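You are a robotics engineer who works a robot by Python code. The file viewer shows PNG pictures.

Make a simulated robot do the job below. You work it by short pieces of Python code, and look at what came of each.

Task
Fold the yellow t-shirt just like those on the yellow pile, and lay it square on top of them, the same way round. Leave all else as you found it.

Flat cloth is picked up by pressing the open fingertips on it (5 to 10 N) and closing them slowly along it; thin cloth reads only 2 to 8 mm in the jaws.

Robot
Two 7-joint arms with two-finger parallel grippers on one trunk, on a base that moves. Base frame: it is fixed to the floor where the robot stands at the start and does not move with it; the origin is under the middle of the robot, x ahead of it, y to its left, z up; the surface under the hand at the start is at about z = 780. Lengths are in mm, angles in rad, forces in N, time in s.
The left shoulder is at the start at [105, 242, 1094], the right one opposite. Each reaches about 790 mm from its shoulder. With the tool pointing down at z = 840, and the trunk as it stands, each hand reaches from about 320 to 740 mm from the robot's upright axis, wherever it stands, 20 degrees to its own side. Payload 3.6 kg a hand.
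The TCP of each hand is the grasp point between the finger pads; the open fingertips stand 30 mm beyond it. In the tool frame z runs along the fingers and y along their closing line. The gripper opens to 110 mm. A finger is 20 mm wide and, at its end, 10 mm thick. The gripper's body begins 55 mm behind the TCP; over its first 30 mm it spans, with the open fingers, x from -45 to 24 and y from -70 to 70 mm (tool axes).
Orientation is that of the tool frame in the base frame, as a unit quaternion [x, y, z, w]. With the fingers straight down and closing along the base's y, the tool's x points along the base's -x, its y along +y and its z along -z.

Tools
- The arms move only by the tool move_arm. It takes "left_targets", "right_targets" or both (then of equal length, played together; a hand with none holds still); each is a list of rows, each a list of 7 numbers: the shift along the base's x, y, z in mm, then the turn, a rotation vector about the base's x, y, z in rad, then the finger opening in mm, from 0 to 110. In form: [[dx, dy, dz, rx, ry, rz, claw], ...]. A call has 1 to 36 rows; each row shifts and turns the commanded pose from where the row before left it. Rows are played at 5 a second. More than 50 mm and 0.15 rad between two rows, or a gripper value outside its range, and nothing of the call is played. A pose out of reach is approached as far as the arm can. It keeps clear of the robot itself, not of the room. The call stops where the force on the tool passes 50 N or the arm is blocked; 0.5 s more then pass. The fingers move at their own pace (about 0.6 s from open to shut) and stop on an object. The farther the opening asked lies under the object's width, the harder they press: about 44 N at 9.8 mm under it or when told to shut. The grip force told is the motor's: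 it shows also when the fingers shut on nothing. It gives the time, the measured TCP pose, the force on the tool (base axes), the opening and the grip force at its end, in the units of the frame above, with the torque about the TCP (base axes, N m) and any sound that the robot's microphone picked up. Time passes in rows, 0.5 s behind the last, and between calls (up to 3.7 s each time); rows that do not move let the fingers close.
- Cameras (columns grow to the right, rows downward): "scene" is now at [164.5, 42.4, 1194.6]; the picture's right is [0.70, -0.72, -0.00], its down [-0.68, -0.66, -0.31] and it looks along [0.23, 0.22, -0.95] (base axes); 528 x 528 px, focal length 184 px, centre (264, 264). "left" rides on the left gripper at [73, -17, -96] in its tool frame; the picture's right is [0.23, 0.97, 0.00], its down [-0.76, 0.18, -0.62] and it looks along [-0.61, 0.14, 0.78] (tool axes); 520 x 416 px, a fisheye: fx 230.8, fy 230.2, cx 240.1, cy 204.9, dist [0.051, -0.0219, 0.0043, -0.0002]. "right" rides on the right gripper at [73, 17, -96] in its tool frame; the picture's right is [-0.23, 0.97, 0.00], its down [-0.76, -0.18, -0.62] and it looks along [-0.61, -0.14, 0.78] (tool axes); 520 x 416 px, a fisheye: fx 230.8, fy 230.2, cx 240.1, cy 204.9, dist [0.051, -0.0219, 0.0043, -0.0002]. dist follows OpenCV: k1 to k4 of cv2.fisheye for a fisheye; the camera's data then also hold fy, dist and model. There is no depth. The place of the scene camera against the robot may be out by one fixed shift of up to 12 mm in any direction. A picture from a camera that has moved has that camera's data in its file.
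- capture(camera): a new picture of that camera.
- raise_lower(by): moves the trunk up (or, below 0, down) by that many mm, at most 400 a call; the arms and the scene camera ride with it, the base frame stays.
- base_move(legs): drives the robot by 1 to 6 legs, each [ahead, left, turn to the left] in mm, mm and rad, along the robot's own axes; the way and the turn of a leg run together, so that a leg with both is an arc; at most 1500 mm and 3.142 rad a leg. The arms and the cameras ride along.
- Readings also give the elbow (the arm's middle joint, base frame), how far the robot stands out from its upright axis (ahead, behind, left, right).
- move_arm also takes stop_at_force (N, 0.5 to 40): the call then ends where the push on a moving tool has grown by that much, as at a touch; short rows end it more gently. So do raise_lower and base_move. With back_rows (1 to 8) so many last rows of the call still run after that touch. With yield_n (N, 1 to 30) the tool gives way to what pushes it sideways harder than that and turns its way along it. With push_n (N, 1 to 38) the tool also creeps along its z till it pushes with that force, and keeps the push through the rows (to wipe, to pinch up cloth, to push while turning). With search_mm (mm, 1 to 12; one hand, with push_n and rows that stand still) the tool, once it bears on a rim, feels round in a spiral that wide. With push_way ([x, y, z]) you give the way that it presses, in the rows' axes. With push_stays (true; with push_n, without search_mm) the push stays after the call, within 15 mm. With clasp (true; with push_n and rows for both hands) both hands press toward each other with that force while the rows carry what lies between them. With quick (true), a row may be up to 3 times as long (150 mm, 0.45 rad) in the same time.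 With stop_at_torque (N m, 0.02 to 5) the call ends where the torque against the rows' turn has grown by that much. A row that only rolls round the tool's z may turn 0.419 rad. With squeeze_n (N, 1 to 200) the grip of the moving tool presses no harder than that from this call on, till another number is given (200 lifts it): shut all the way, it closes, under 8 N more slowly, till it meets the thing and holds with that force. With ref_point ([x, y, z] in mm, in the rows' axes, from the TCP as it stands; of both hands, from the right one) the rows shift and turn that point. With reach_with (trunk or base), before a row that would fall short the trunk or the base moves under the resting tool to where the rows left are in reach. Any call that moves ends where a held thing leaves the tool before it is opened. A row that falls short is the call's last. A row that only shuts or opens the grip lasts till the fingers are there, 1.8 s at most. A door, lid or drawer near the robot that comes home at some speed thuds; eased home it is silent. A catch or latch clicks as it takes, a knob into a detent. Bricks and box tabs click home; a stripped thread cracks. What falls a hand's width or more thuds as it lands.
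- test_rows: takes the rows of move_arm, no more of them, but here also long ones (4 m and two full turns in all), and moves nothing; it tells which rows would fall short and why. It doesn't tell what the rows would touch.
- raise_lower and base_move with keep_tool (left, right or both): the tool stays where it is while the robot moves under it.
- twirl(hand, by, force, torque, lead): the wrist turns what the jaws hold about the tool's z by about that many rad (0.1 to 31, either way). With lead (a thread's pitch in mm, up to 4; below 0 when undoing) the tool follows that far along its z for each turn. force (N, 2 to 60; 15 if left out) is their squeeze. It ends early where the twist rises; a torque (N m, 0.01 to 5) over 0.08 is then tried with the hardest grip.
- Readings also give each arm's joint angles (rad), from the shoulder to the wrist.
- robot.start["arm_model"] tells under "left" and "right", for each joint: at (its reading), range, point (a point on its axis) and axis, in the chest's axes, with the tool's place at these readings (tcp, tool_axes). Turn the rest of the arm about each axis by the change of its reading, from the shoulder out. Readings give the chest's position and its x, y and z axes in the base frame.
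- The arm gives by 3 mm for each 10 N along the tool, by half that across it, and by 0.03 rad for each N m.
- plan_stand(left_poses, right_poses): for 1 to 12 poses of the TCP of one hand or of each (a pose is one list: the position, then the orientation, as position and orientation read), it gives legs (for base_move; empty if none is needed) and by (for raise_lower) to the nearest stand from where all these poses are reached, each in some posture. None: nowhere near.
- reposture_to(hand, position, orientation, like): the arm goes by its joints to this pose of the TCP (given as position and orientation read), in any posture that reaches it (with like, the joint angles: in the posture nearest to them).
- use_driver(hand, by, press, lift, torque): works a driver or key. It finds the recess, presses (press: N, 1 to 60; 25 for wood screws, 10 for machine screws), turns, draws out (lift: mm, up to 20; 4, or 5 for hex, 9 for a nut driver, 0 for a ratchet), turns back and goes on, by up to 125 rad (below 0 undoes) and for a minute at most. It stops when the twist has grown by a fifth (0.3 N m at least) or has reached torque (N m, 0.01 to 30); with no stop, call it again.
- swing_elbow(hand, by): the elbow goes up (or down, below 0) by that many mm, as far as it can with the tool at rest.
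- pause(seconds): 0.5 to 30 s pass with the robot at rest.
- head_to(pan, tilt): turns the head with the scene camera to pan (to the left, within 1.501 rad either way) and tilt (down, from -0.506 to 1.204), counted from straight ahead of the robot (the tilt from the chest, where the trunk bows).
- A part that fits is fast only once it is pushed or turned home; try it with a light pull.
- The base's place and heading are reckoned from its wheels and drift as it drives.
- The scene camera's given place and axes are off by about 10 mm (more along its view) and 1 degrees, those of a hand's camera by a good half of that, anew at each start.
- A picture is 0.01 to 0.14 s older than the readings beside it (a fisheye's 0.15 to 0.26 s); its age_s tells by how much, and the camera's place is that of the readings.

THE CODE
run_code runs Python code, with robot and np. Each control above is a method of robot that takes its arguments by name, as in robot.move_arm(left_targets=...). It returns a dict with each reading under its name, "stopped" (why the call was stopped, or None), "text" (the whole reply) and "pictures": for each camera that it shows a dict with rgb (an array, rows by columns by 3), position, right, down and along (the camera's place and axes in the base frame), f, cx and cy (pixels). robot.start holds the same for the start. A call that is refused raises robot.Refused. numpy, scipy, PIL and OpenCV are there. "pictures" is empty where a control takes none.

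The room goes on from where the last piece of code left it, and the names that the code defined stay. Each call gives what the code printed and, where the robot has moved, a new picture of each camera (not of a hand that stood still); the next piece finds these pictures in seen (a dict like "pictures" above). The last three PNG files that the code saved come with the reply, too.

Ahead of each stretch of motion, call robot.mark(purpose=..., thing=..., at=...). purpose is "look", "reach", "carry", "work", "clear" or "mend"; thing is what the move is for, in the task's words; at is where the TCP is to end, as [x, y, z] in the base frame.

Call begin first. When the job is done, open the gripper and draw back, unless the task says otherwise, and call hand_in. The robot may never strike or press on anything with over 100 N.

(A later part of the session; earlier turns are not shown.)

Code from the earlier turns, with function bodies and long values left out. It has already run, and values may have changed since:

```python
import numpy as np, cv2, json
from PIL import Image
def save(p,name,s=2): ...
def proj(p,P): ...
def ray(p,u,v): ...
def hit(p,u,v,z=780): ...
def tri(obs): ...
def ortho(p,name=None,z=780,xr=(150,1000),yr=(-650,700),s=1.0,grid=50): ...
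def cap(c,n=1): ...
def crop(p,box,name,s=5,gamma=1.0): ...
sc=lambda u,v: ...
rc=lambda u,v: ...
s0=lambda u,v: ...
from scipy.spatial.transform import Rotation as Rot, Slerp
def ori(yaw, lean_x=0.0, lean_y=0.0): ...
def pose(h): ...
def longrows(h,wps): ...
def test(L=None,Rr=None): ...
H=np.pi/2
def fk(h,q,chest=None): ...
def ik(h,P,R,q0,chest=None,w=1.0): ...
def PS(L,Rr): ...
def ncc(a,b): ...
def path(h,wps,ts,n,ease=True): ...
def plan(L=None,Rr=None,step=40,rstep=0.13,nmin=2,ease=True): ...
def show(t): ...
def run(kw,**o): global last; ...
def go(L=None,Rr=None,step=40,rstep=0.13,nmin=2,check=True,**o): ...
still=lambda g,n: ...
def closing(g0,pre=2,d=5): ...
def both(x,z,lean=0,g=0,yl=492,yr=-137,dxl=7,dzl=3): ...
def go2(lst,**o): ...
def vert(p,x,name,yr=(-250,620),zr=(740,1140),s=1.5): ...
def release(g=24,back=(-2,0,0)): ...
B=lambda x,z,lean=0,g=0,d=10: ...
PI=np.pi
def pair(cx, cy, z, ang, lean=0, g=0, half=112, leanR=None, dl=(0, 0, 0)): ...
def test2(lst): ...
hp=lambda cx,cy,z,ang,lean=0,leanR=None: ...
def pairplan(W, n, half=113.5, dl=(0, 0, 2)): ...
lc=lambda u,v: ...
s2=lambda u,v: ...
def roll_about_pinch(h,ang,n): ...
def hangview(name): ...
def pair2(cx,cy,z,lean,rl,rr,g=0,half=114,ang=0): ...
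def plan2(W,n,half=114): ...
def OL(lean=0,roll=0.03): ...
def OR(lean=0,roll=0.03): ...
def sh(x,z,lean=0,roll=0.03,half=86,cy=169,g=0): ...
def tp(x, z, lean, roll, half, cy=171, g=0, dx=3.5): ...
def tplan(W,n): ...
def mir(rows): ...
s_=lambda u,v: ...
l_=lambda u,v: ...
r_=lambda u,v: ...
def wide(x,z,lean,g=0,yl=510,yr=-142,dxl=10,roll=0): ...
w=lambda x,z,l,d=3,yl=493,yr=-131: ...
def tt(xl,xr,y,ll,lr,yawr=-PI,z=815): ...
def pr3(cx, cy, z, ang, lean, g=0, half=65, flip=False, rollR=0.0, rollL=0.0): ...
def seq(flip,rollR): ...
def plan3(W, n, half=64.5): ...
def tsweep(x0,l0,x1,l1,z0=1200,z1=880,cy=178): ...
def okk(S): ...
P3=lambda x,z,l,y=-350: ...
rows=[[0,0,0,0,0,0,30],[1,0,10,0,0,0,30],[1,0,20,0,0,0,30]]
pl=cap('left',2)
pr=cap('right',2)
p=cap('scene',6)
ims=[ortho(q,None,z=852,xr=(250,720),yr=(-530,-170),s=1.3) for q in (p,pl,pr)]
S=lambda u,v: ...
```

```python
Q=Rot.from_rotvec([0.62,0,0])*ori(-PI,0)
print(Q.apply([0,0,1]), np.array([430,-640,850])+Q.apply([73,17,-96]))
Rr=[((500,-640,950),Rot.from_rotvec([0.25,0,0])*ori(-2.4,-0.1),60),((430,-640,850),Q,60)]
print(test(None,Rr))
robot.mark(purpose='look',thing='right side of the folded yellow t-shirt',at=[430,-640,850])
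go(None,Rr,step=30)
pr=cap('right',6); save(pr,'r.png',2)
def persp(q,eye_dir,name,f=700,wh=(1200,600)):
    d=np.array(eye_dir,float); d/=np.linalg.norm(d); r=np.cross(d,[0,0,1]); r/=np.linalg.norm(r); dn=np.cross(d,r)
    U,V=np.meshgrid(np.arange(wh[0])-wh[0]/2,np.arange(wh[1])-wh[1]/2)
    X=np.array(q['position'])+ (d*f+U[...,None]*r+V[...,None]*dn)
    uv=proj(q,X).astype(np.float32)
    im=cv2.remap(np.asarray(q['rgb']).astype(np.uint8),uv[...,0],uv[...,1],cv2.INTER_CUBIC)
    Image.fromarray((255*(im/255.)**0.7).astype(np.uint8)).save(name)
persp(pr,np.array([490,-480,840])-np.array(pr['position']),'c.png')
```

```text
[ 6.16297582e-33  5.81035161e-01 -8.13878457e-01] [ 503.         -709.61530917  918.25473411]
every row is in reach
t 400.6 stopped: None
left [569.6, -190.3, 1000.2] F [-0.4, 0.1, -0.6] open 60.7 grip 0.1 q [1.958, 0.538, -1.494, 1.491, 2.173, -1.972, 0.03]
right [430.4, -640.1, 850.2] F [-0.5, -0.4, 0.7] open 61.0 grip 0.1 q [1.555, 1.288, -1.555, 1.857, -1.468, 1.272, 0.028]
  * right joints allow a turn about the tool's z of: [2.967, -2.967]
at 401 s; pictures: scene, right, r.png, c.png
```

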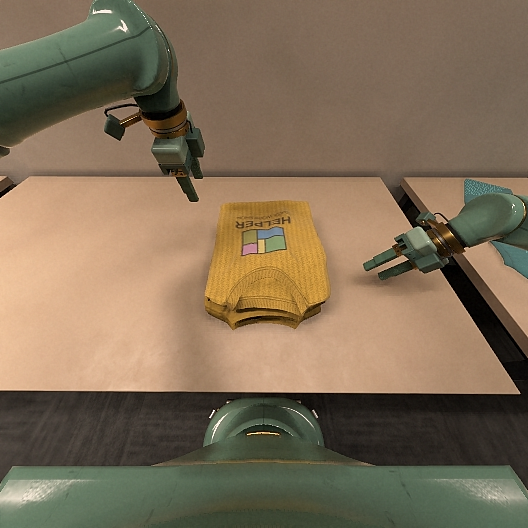

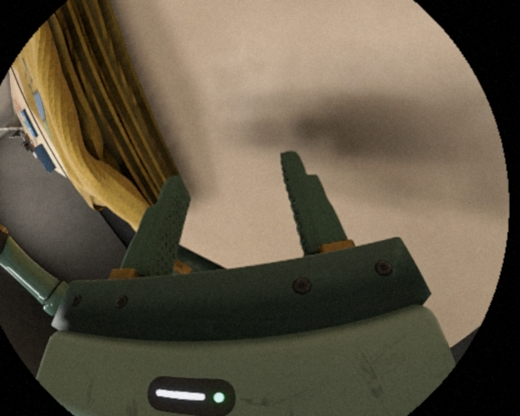

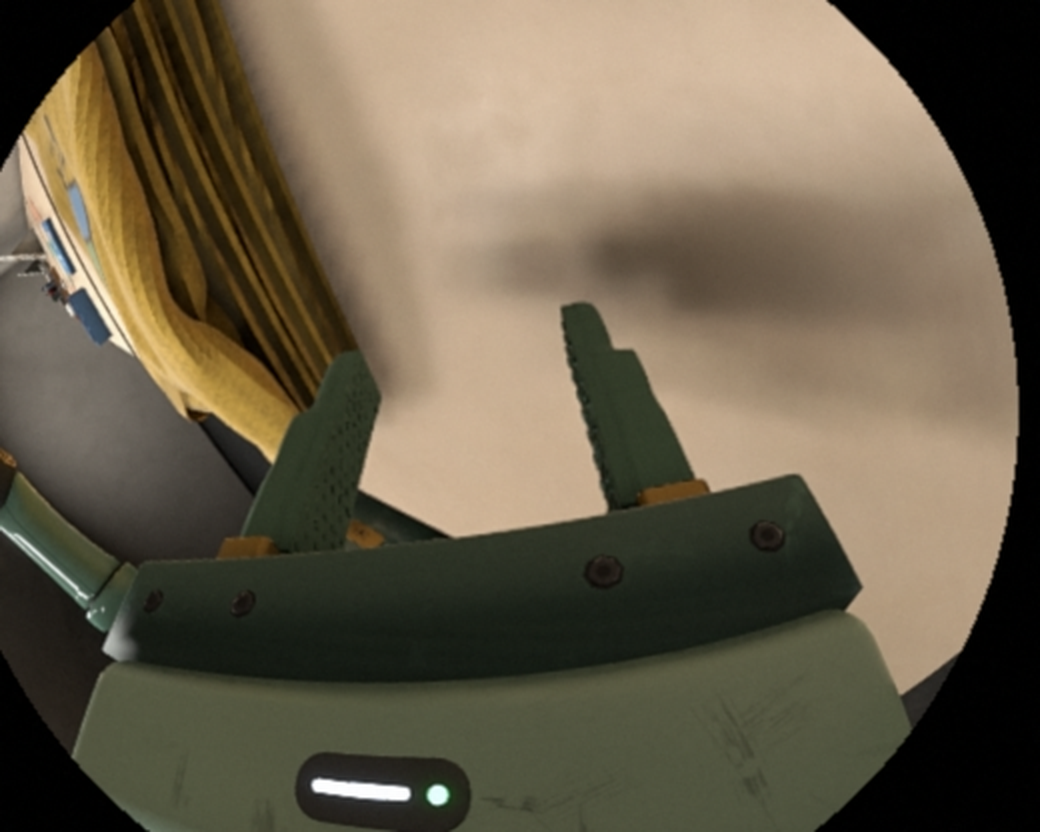

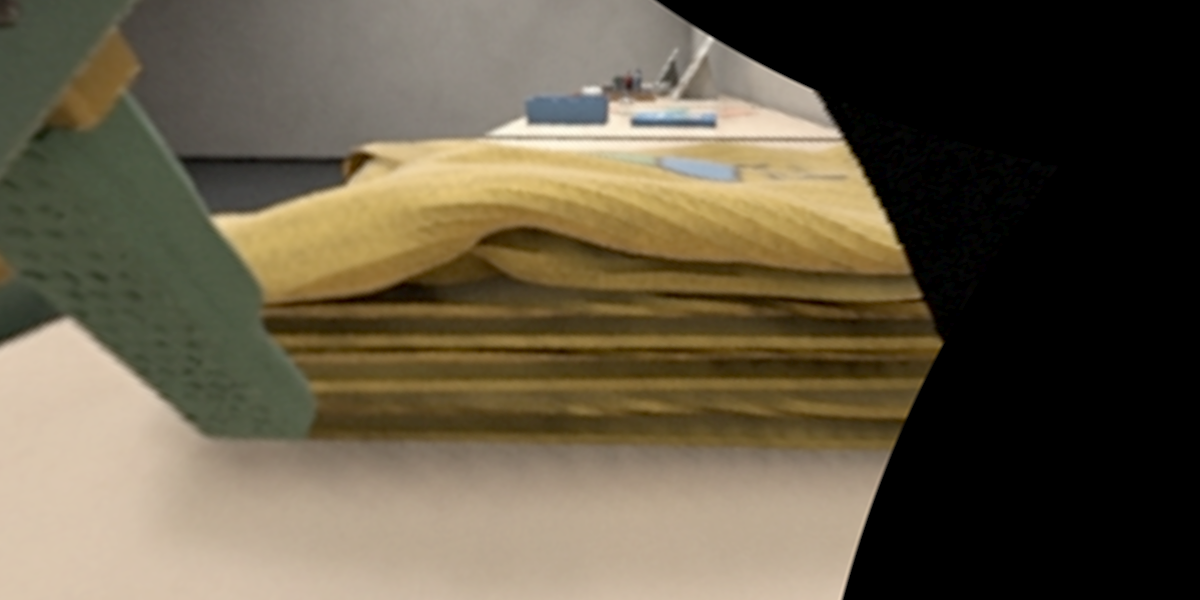

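```python
pr=cap('right',12)
def sideview(q,y,name,xr=(320,660),zr=(770,920),s=4,gamma=0.55):
    xs=np.arange(xr[0],xr[1],1/s); zs=np.arange(zr[1],zr[0],-1/s); Z,X=np.meshgrid(zs,xs,indexing='ij')
    uv=proj(q,np.stack([X,np.full_like(X,y),Z],-1)).astype(np.float32)
    im=cv2.remap(np.asarray(q['rgb']).astype(np.uint8),uv[...,0],uv[...,1],cv2.INTER_CUBIC)
    im=(255*(im/255.)**gamma).astype(np.uint8)
    for x in range(350,xr[1],50): cv2.putText(im,str(x),(int((x-xr[0])*s),14),0,0.5,(255,0,0),1); cv2.line(im,(int((x-xr[0])*s),0),(int((x-xr[0])*s),25),(0,255,255),1)
    for z in range(780,zr[1],20): cv2.putText(im,str(z),(2,int((zr[1]-z)*s)),0,0.5,(255,0,0),1); cv2.line(im,(0,int((zr[1]-z)*s)),(45,int((zr[1]-z)*s)),(0,255,255),1)
    Image.fromarray(im).save(name)
sideview(pr,-484,'c.png')
sideview(pr,-484,'c2.png',xr=(390,560),zr=(810,900),s=8,gamma=0.45)
pl=cap('left',6); sideview(pl,-215,'c3.png',xr=(300,690),zr=(740,900),s=3.4)
```

```text
at 401 s; pictures: c.png, c2.png, c3.png
```

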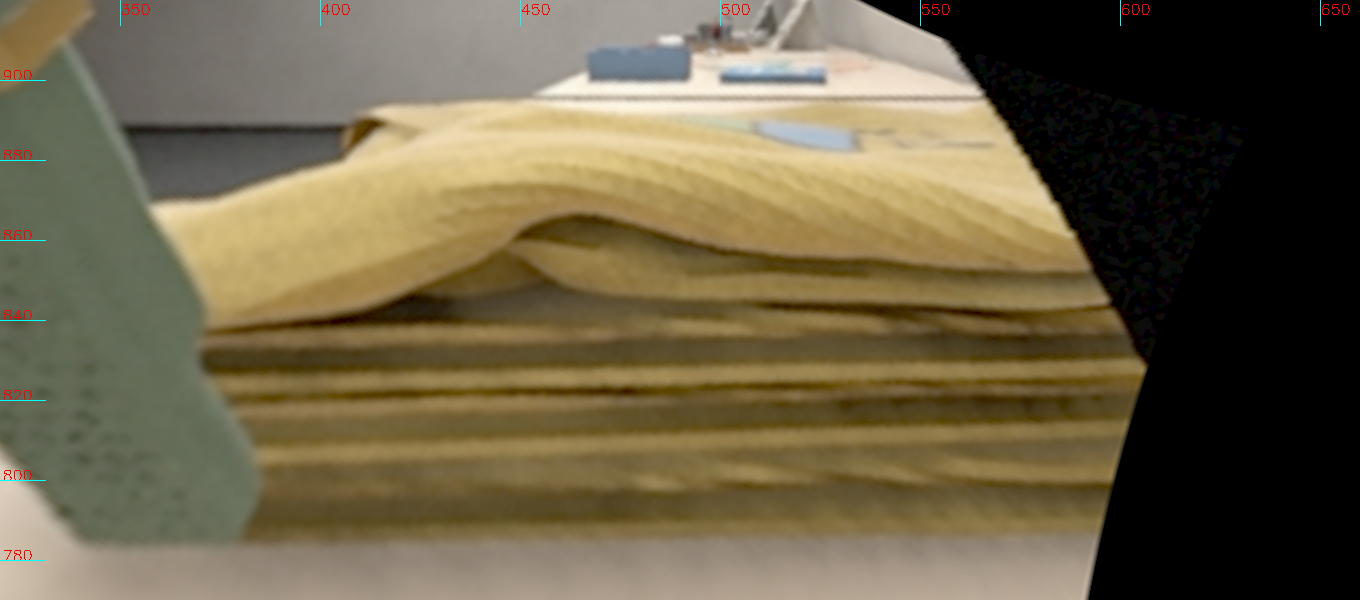

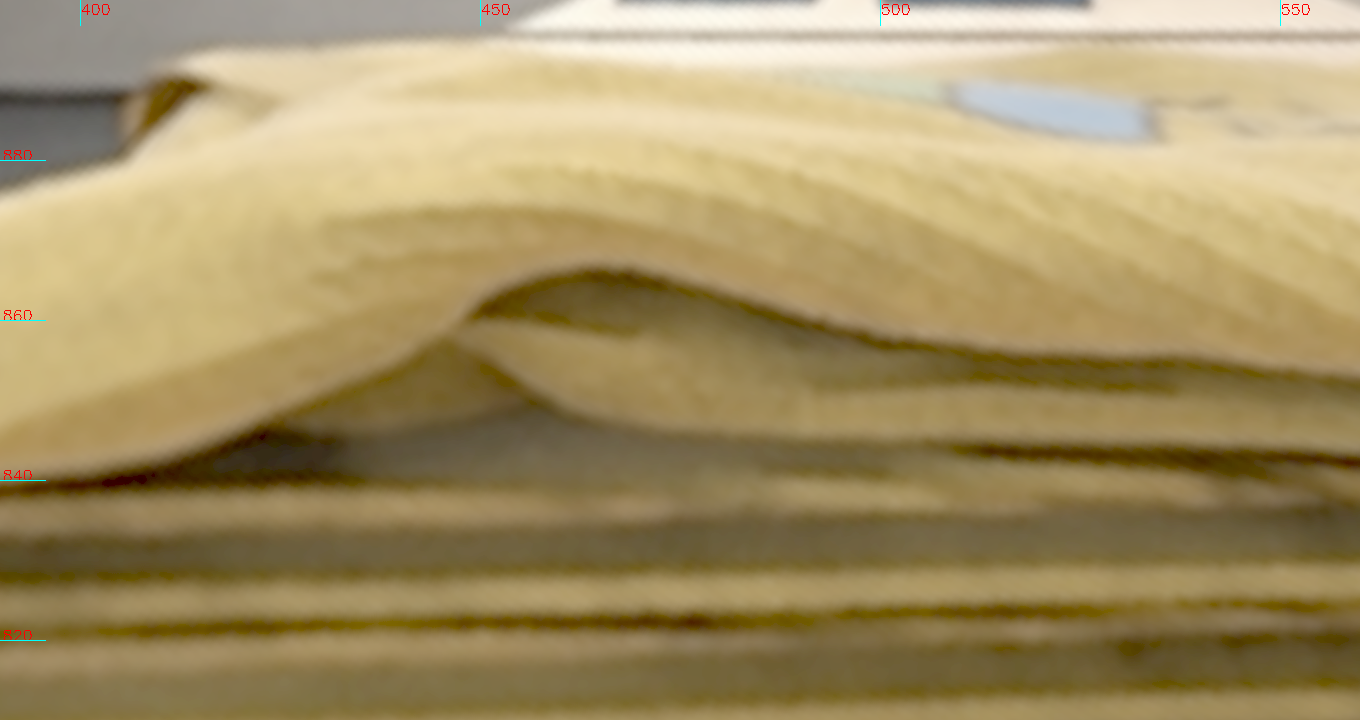

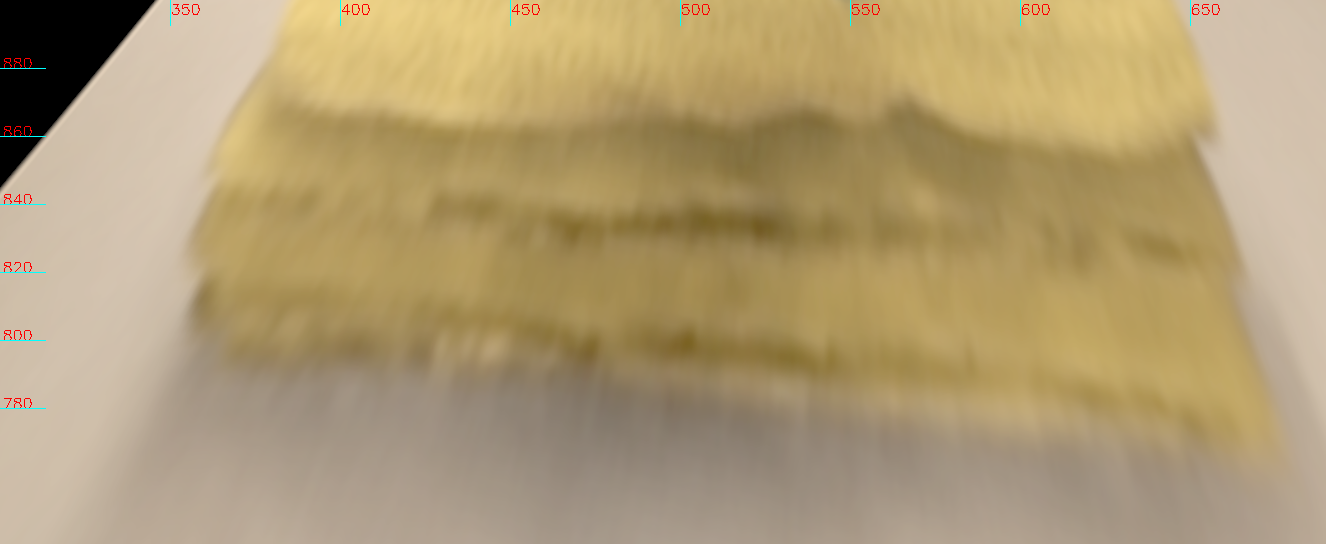

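```python
QL=Rot.from_rotvec([-0.95,0,0])*ori(-PI,0); QR=Rot.from_rotvec([1.0,0,0])*ori(-PI,0)
PL=np.array([375,-125,862.]); PR=np.array([365,-560,868.])
for P_,Q_,s in ((PL,QL,-17),(PR,QR,17)):
    cs=np.array([P_+Q_.apply([x,y,z]) for x in (-45,24) for y in (-70,70) for z in (-55,-130)])
    tips=np.array([P_+Q_.apply([0,y,30]) for y in (-25,25)])
    print('cam',(P_+Q_.apply([73,s,-96])).round(),'body min z',cs[:,2].min().round(),'tips',tips.round())
L=[((470,-130,950),Rot.from_rotvec([-0.4,0,0])*ori(-2.4,-0.1),45),(PL,QL,30)]
Rr=[((400,-605,862),Rot.from_rotvec([0.8,0,0])*ori(-PI,0),45),(PR,QR,30)]
print(test(L,Rr))
```

```text
cam [448. -37. 904.] body min z 837.0 tips [[ 375. -135.  824.]
 [ 375. -164.  865.]]
cam [ 438. -650.  906.] body min z 839.0 tips [[ 365. -521.  873.]
 [ 365. -548.  831.]]
every row is in reach
at 401 s; pictures: scene
```

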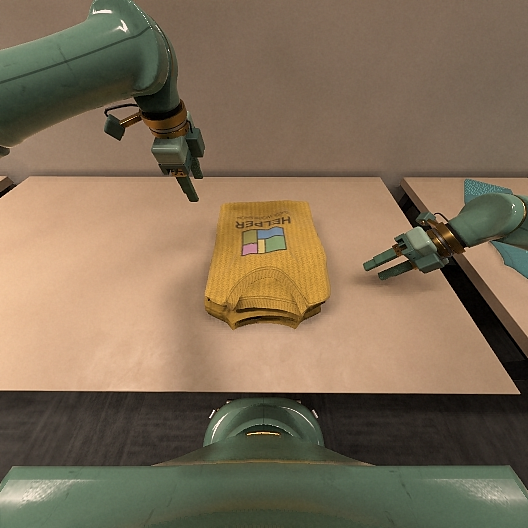

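```python
PL=np.array([375,-120,842.]); PR=np.array([365,-565,846.])
L=[((470,-120,945),Rot.from_rotvec([-0.4,0,0])*ori(-2.4,-0.1),45),(PL,QL,30)]
Rr=[((400,-605,850),Rot.from_rotvec([0.8,0,0])*ori(-PI,0),45),(PR,QR,30)]
robot.mark(purpose='look',thing='hem half of the folded yellow t-shirt',at=list(PL))
go(L,Rr,step=30)
pl=cap('left',10); pr=cap('right',10)
sideview(pr,-484,'c.png',xr=(320,620),zr=(790,910),s=4.6,gamma=0.5)
sideview(pl,-215,'c2.png',xr=(320,620),zr=(790,910),s=4.6,gamma=0.5)
sideview(pr,-484,'c3.png',xr=(390,540),zr=(820,895),s=9,gamma=0.4)
```

```text
t 404.1 stopped: None
left [374.2, -119.8, 842.8] F [-1.6, -0.1, 0.5] open 29.6 grip 0.0 q [0.81, 1.314, -0.92, 2.033, 2.445, -1.065, -2.606]
right [364.5, -565.4, 845.5] F [-0.3, -0.4, 0.7] open 30.0 grip 0.0 q [1.302, 1.37, -1.515, 2.079, -1.031, 0.878, -0.117]
  * left joints allow a turn about the tool's z of: [1.571, -5.76]
  * right joints allow a turn about the tool's z of: [3.142, -2.967]
at 404 s; pictures: scene, right, left, c.png, c2.png, c3.png
```

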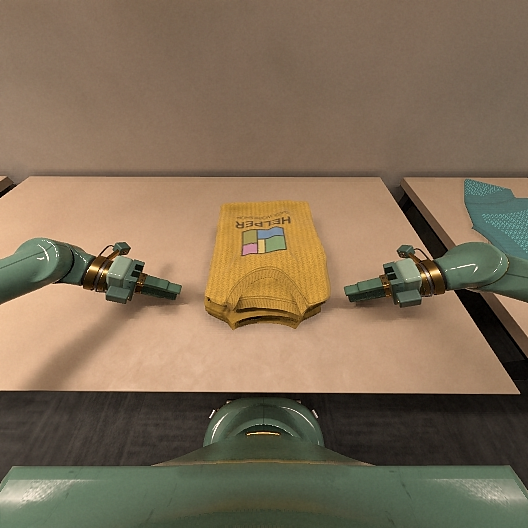

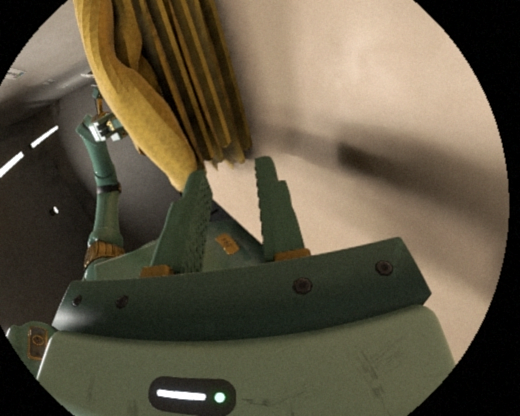

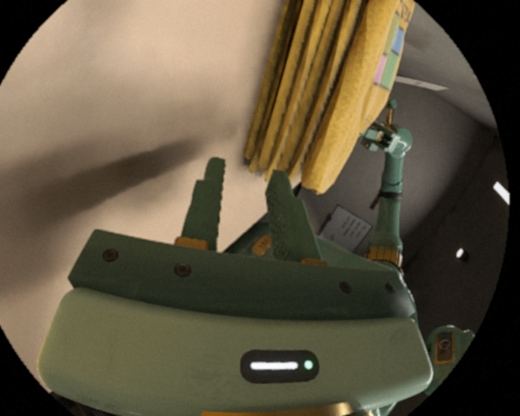

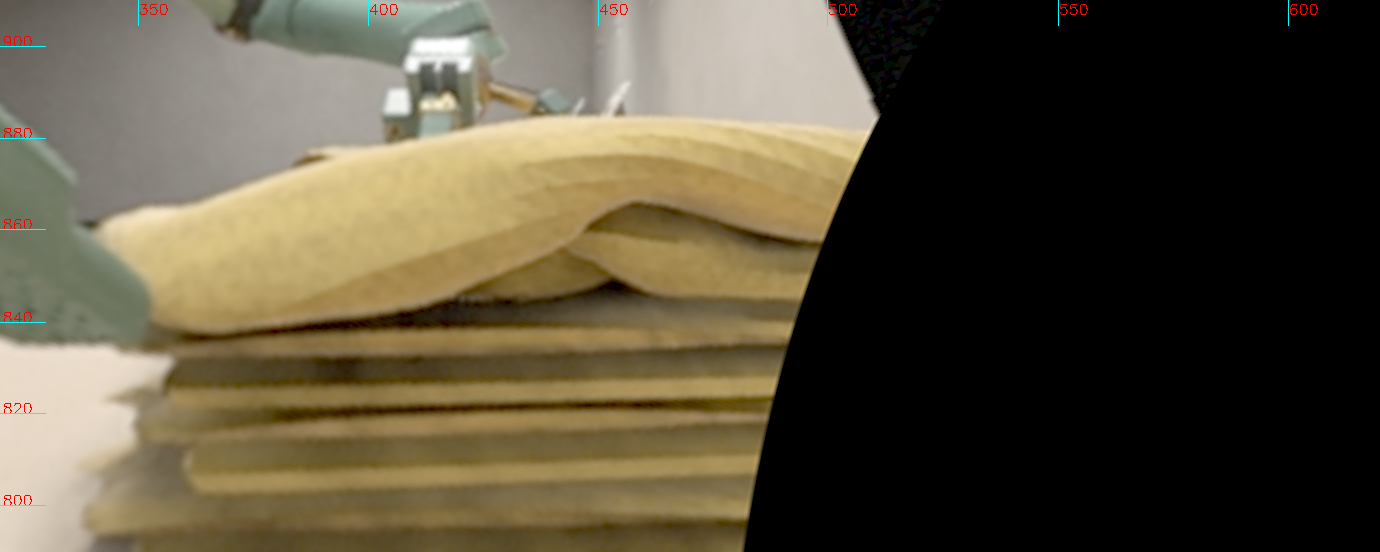

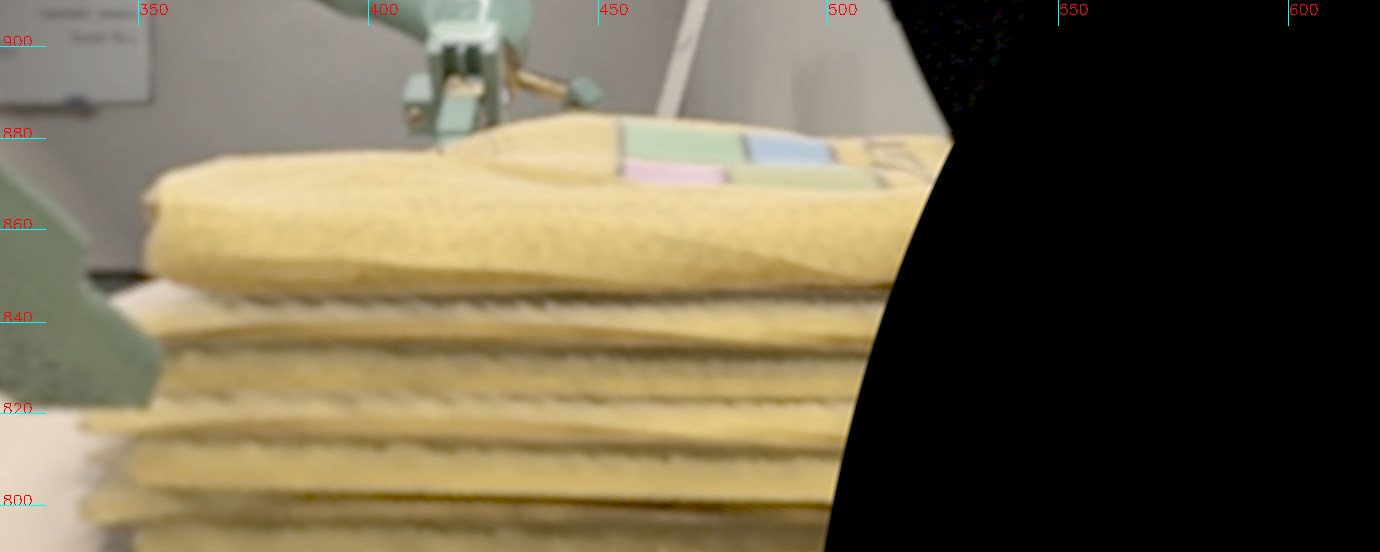

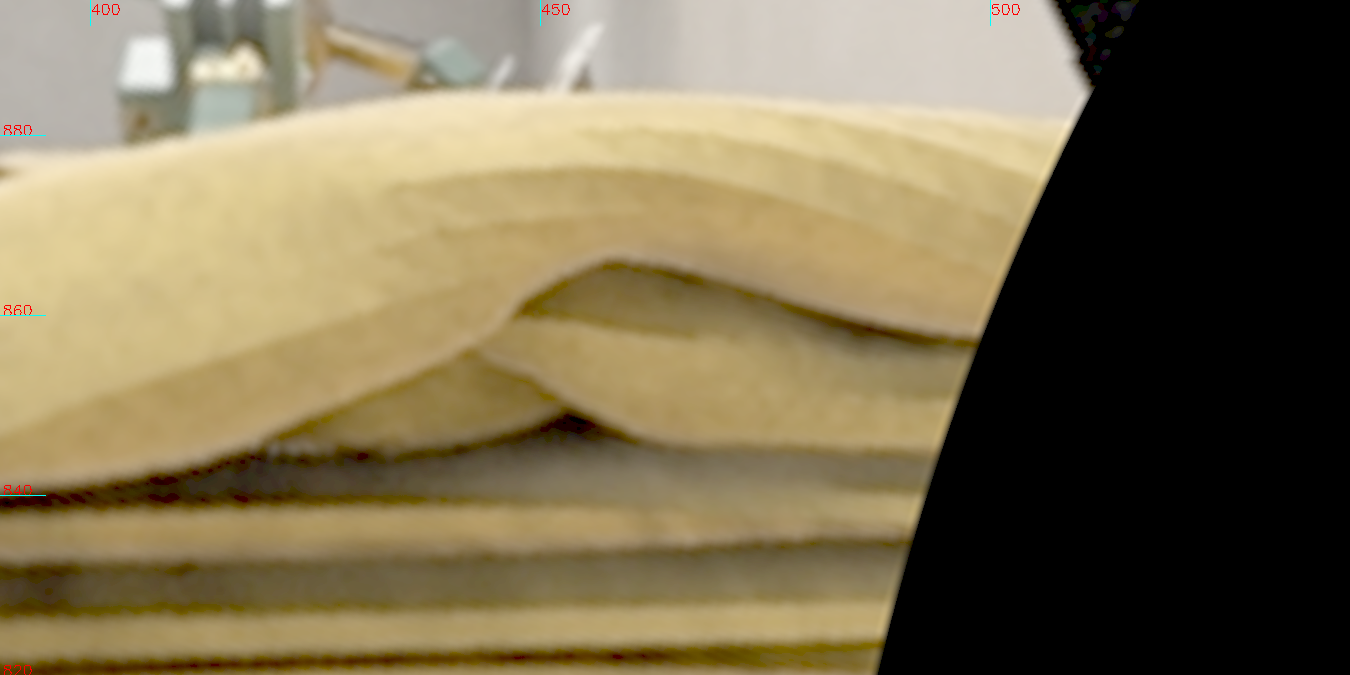

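```python
PL0=pl
Rr=[((390,-560,915),Rot.from_rotvec([0.6,0,0])*ori(-PI,0),42),((445,-470,945),Rot.from_rotvec([0.15,0,0])*ori(-PI,0),50),((456,-434,925),ori(-PI,0),50),((456,-434,888),ori(-PI,0),50)]
print(test(None,Rr))
robot.mark(purpose='work',thing='yellow t-shirt, pat the pleat flat',at=[456,-434,876])
go(None,Rr,step=28)
run(dict(right_targets=still(50,10)),push_n=6)
pl=cap('left',6); sideview(pl,-400,'c2.png',xr=(300,620),zr=(810,930),s=4.2,gamma=0.6)
```

```text
every row is in reach
t 407.0 stopped: None
left [374.6, -119.6, 842.3] F [-1.6, -0.2, 0.3] open 29.6 grip 0.1 q [0.841, 1.319, -0.958, 2.032, 2.452, -1.054, -2.615]
right [456.2, -433.5, 888.4] F [-0.1, 0.1, 2.0] open 50.0 grip 0.1 q [1.918, 0.459, -1.749, 1.801, -2.03, 1.71, 0.808]
  * right joints allow a turn about the tool's z of: [2.618, -3.84]
t 409.2 stopped: None
left [374.5, -119.6, 842.3] F [-1.3, -0.1, 0.1] open 29.6 grip 0.0 q [0.843, 1.319, -0.958, 2.032, 2.452, -1.054, -2.615]
right [456.1, -432.9, 883.1] F [-0.3, -0.3, 4.1] open 50.0 grip 0.6 q [1.906, 0.457, -1.752, 1.801, -2.037, 1.702, 0.813]
  * right joints allow a turn about the tool's z of: [2.618, -3.84]
at 409 s; pictures: scene, right, c2.png
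```

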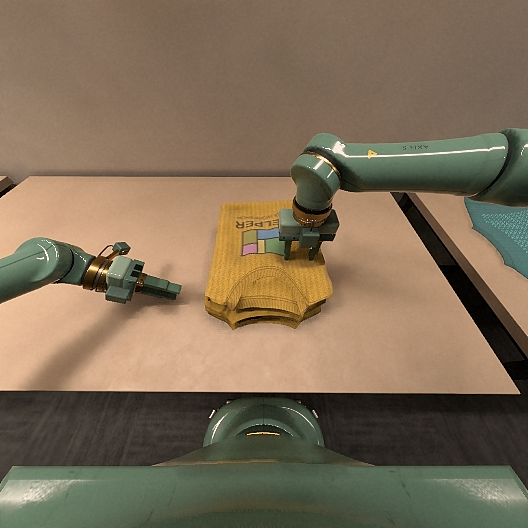

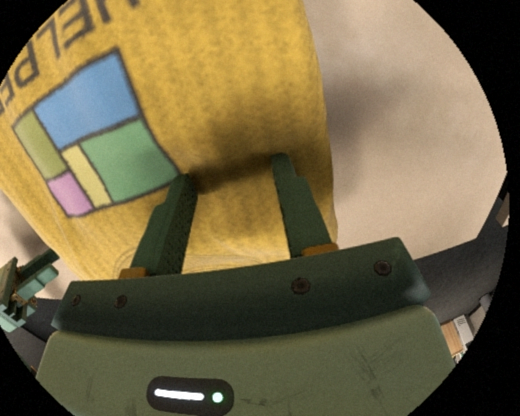

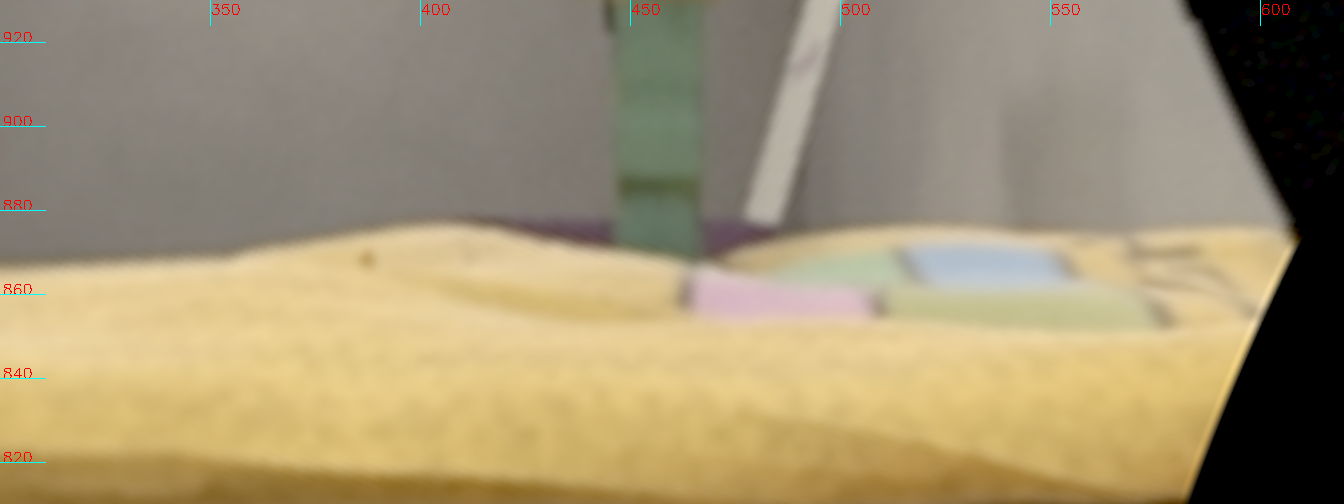

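```python
robot.mark(purpose='clear',thing='yellow t-shirt on the yellow pile',at=[430,-610,1000])
go(None,[((456,-436,935),ori(-PI,0),50),((430,-610,1000),Rot.from_rotvec([0.25,0,0])*ori(-PI,0),70)],step=30)
pl=cap('left',6); sideview(pl,-420,'a.png',xr=(200,640),zr=(810,910),s=3,gamma=0.6); sideview(PL0,-420,'b.png',xr=(200,640),zr=(810,910),s=3,gamma=0.6)
Image.fromarray(np.vstack([np.array(Image.open('b.png')),np.array(Image.open('a.png'))])).save('c2.png')
p=cap('scene',5); crop(p,(170,170,360,360),'c.png',5.5,0.7)
pr=cap('right',4); persp(pr,np.array([490,-420,840])-np.array(pr['position']),'r.png',f=600,wh=(1100,800))
```

```text
t 411.8 stopped: None
left [374.8, -119.7, 842.1] F [-1.5, 0.0, 0.2] open 29.6 grip 0.1 q [0.841, 1.319, -0.958, 2.032, 2.452, -1.054, -2.615]
right [429.6, -610.2, 998.8] F [0.1, -0.2, 0.3] open 69.9 grip 0.1 q [2.084, 1.119, -1.606, 1.984, -1.796, 1.838, 0.307]
  * right joints allow a turn about the tool's z of: [2.618, -3.316]
at 412 s; pictures: scene, right, c2.png, c.png, r.png
```

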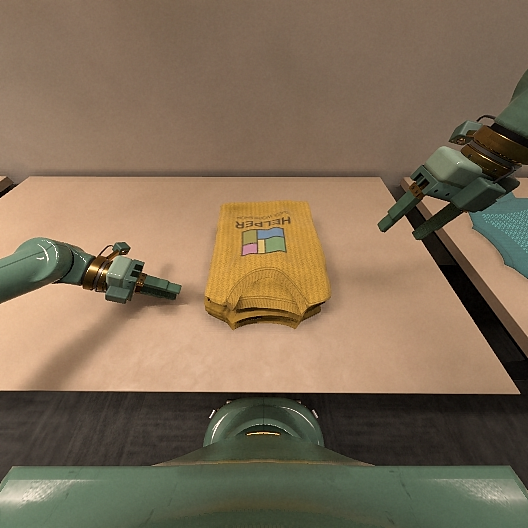

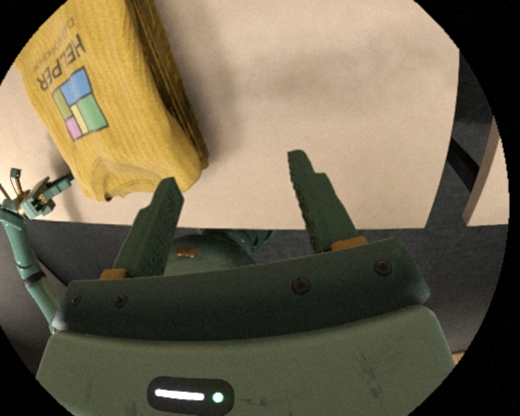

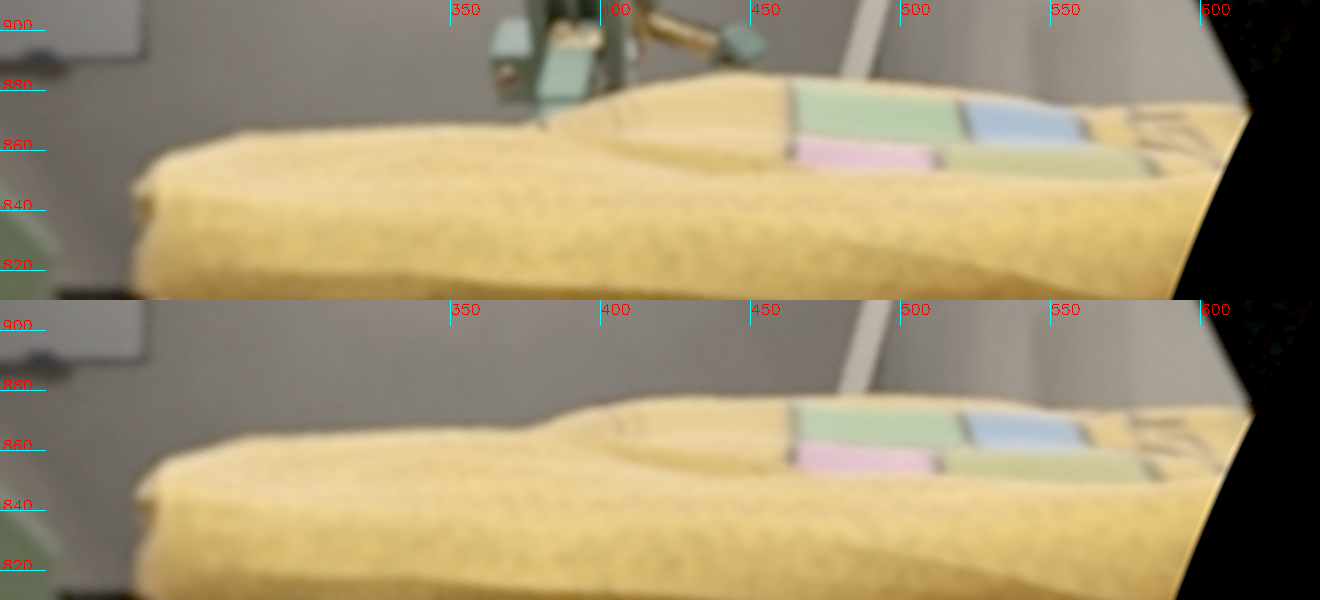

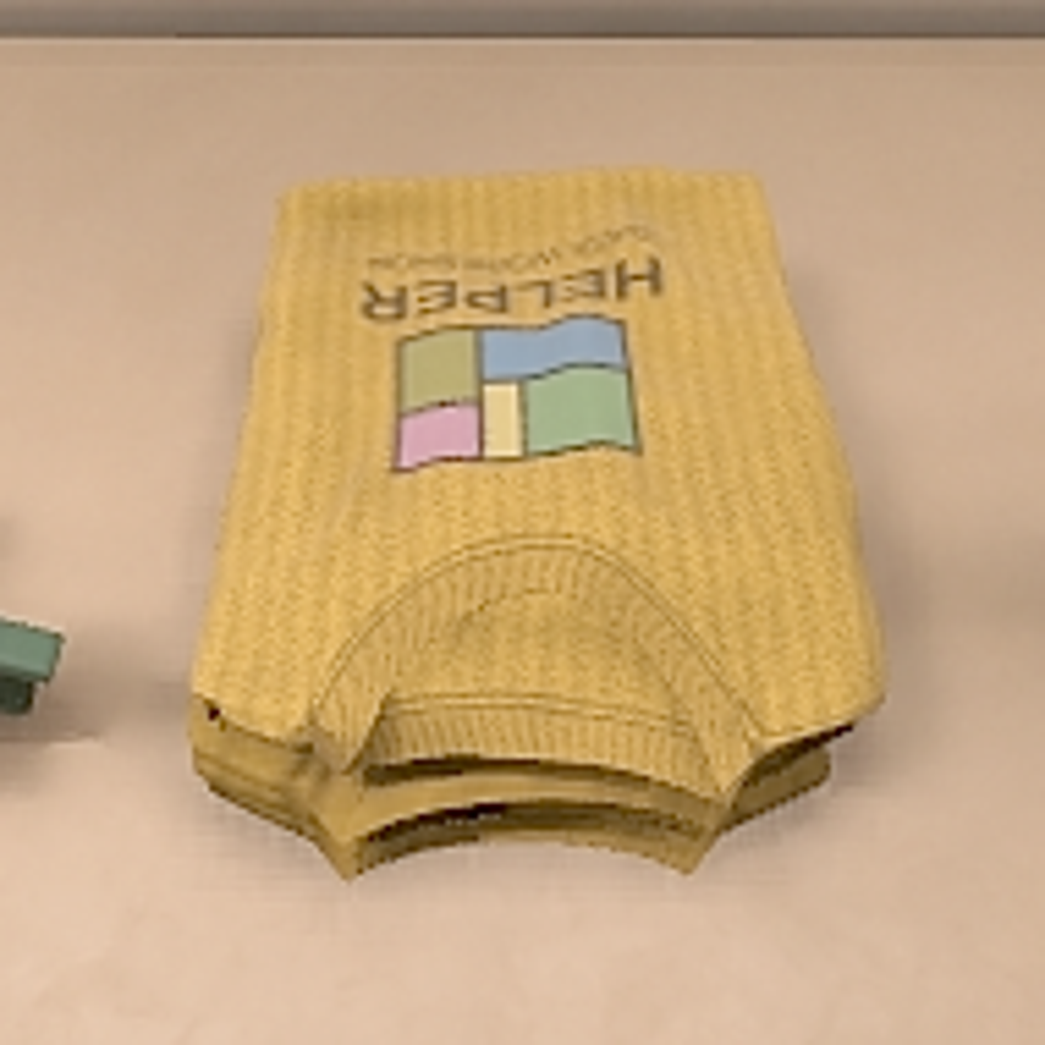

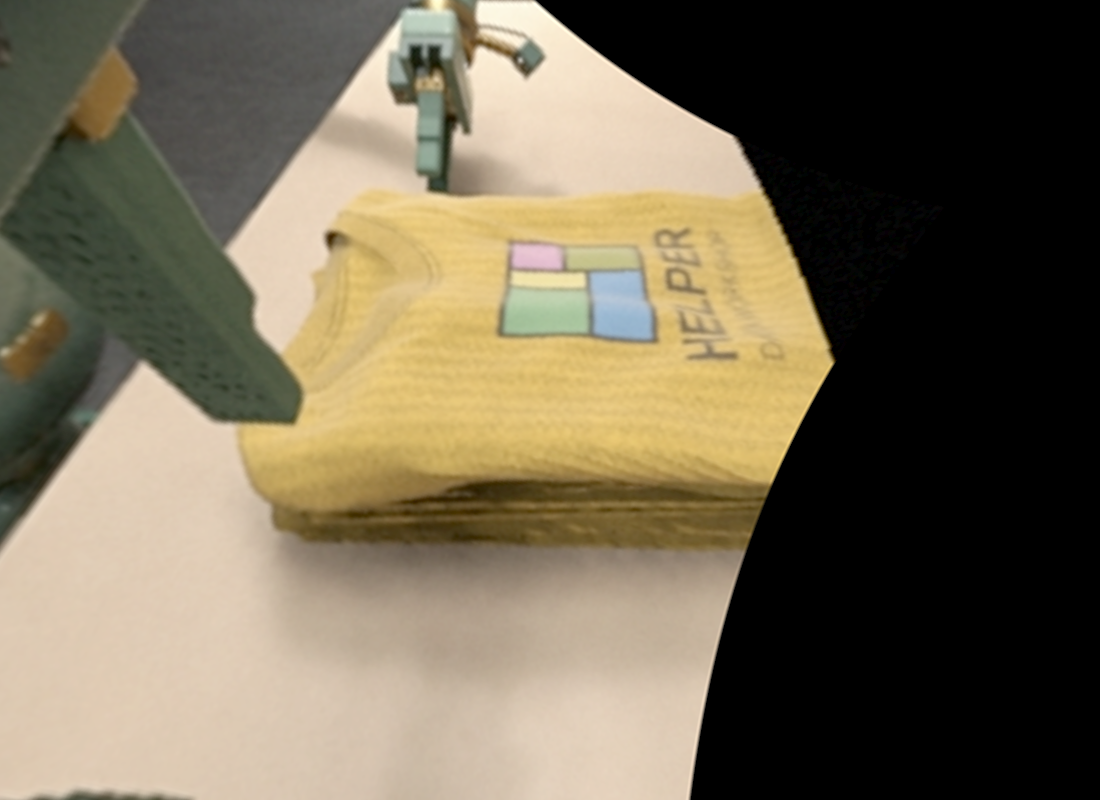

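```python
robot.mark(purpose='clear',thing='yellow t-shirt on the yellow pile',at=[420,-70,1000])
go([((385,-100,900),Rot.from_rotvec([-0.7,0,0])*ori(-PI,0),45),((420,-70,1000),Rot.from_rotvec([-0.3,0,0])*ori(-PI,0),70)],None,step=30)
p=cap('scene',5); save(p,'s.png',2); ortho(p,'o.png',z=855,xr=(250,720),yr=(-530,-170),s=2)
```

```text
t 413.5 stopped: None
left [420.4, -70.2, 1000.1] F [-0.9, 0.4, -0.3] open 69.6 grip 0.1 q [1.6, 1.143, -1.016, 1.993, 2.567, -2.108, -1.534]
right [429.8, -609.9, 998.7] F [0.0, -0.2, 0.5] open 69.9 grip 0.2 q [2.084, 1.117, -1.607, 1.984, -1.798, 1.84, 0.309]
  * left joints allow a turn about the tool's z of: [1.92, -4.887]
at 414 s; pictures: scene, left, s.png, o.png
```

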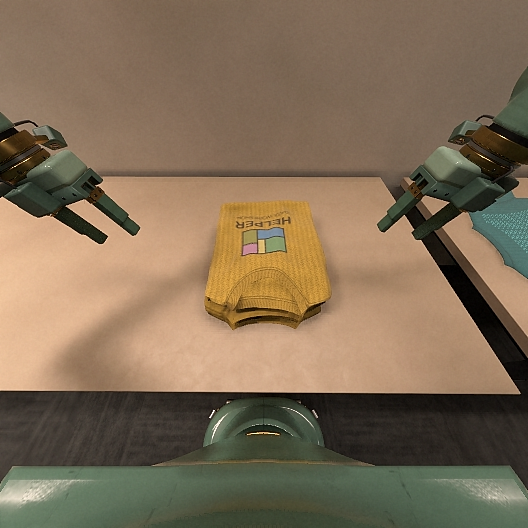

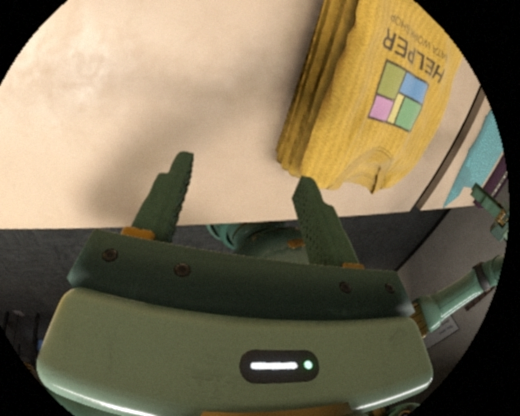

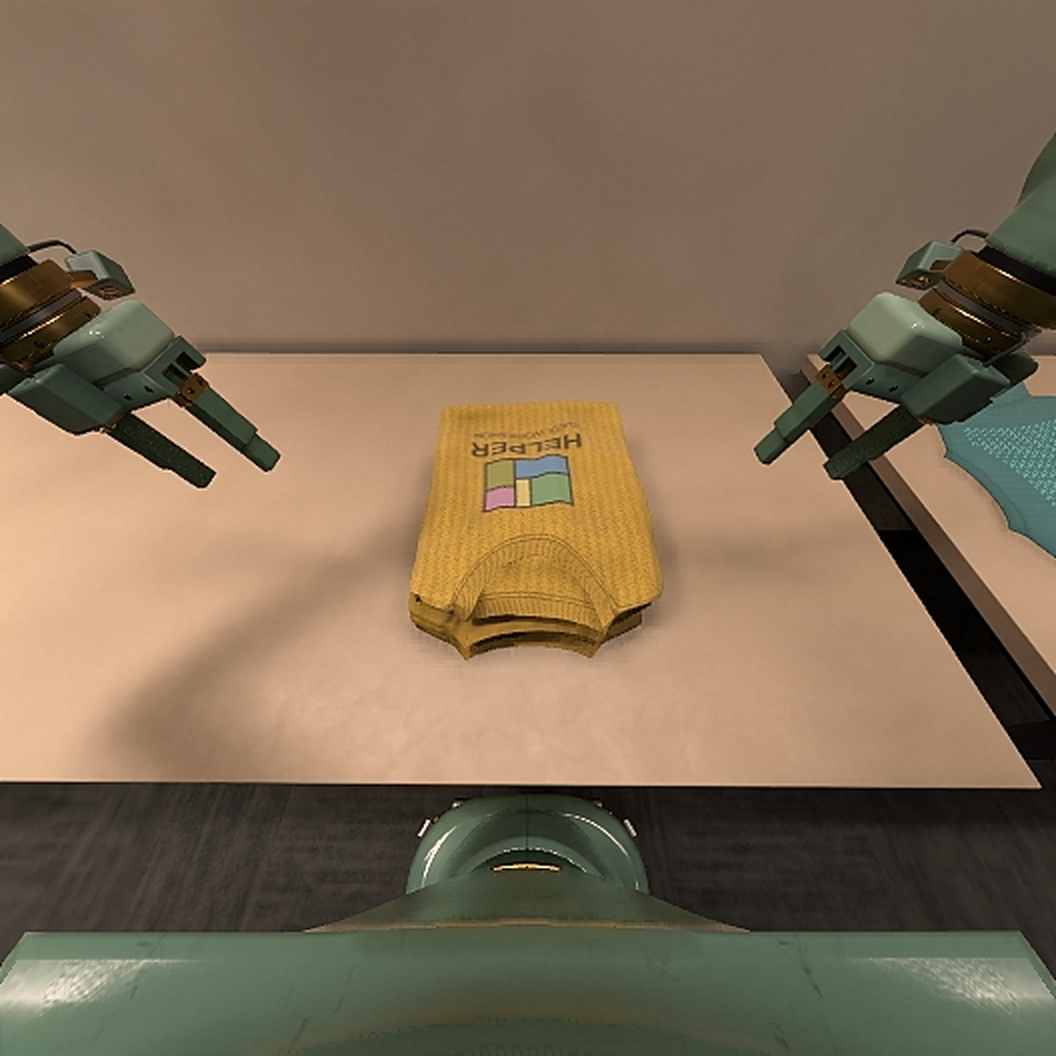

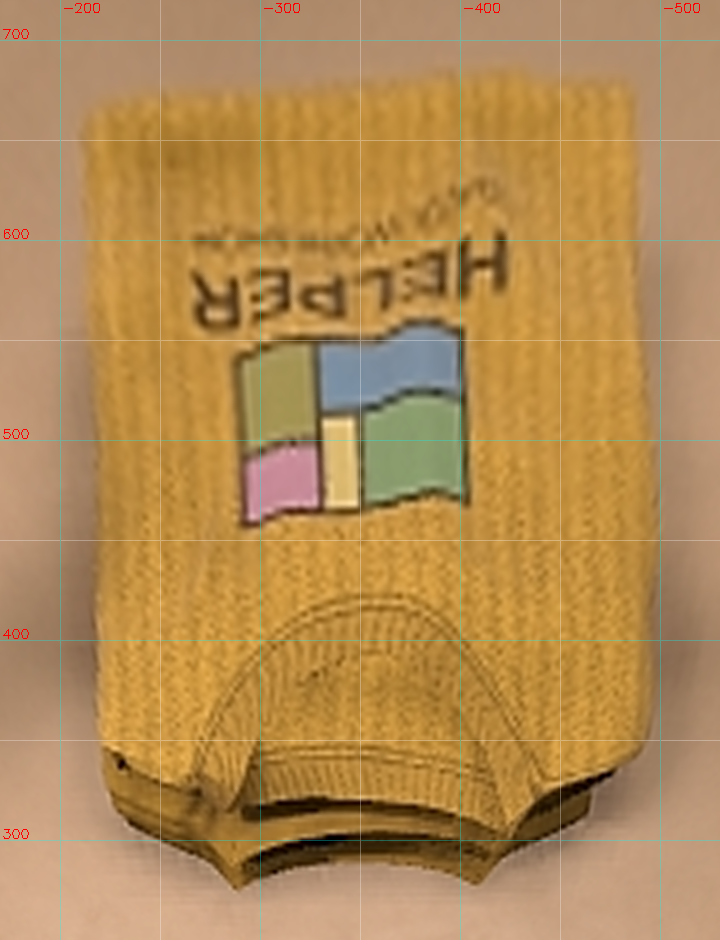

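Request:
hand_in()

```text
Handed in.
```

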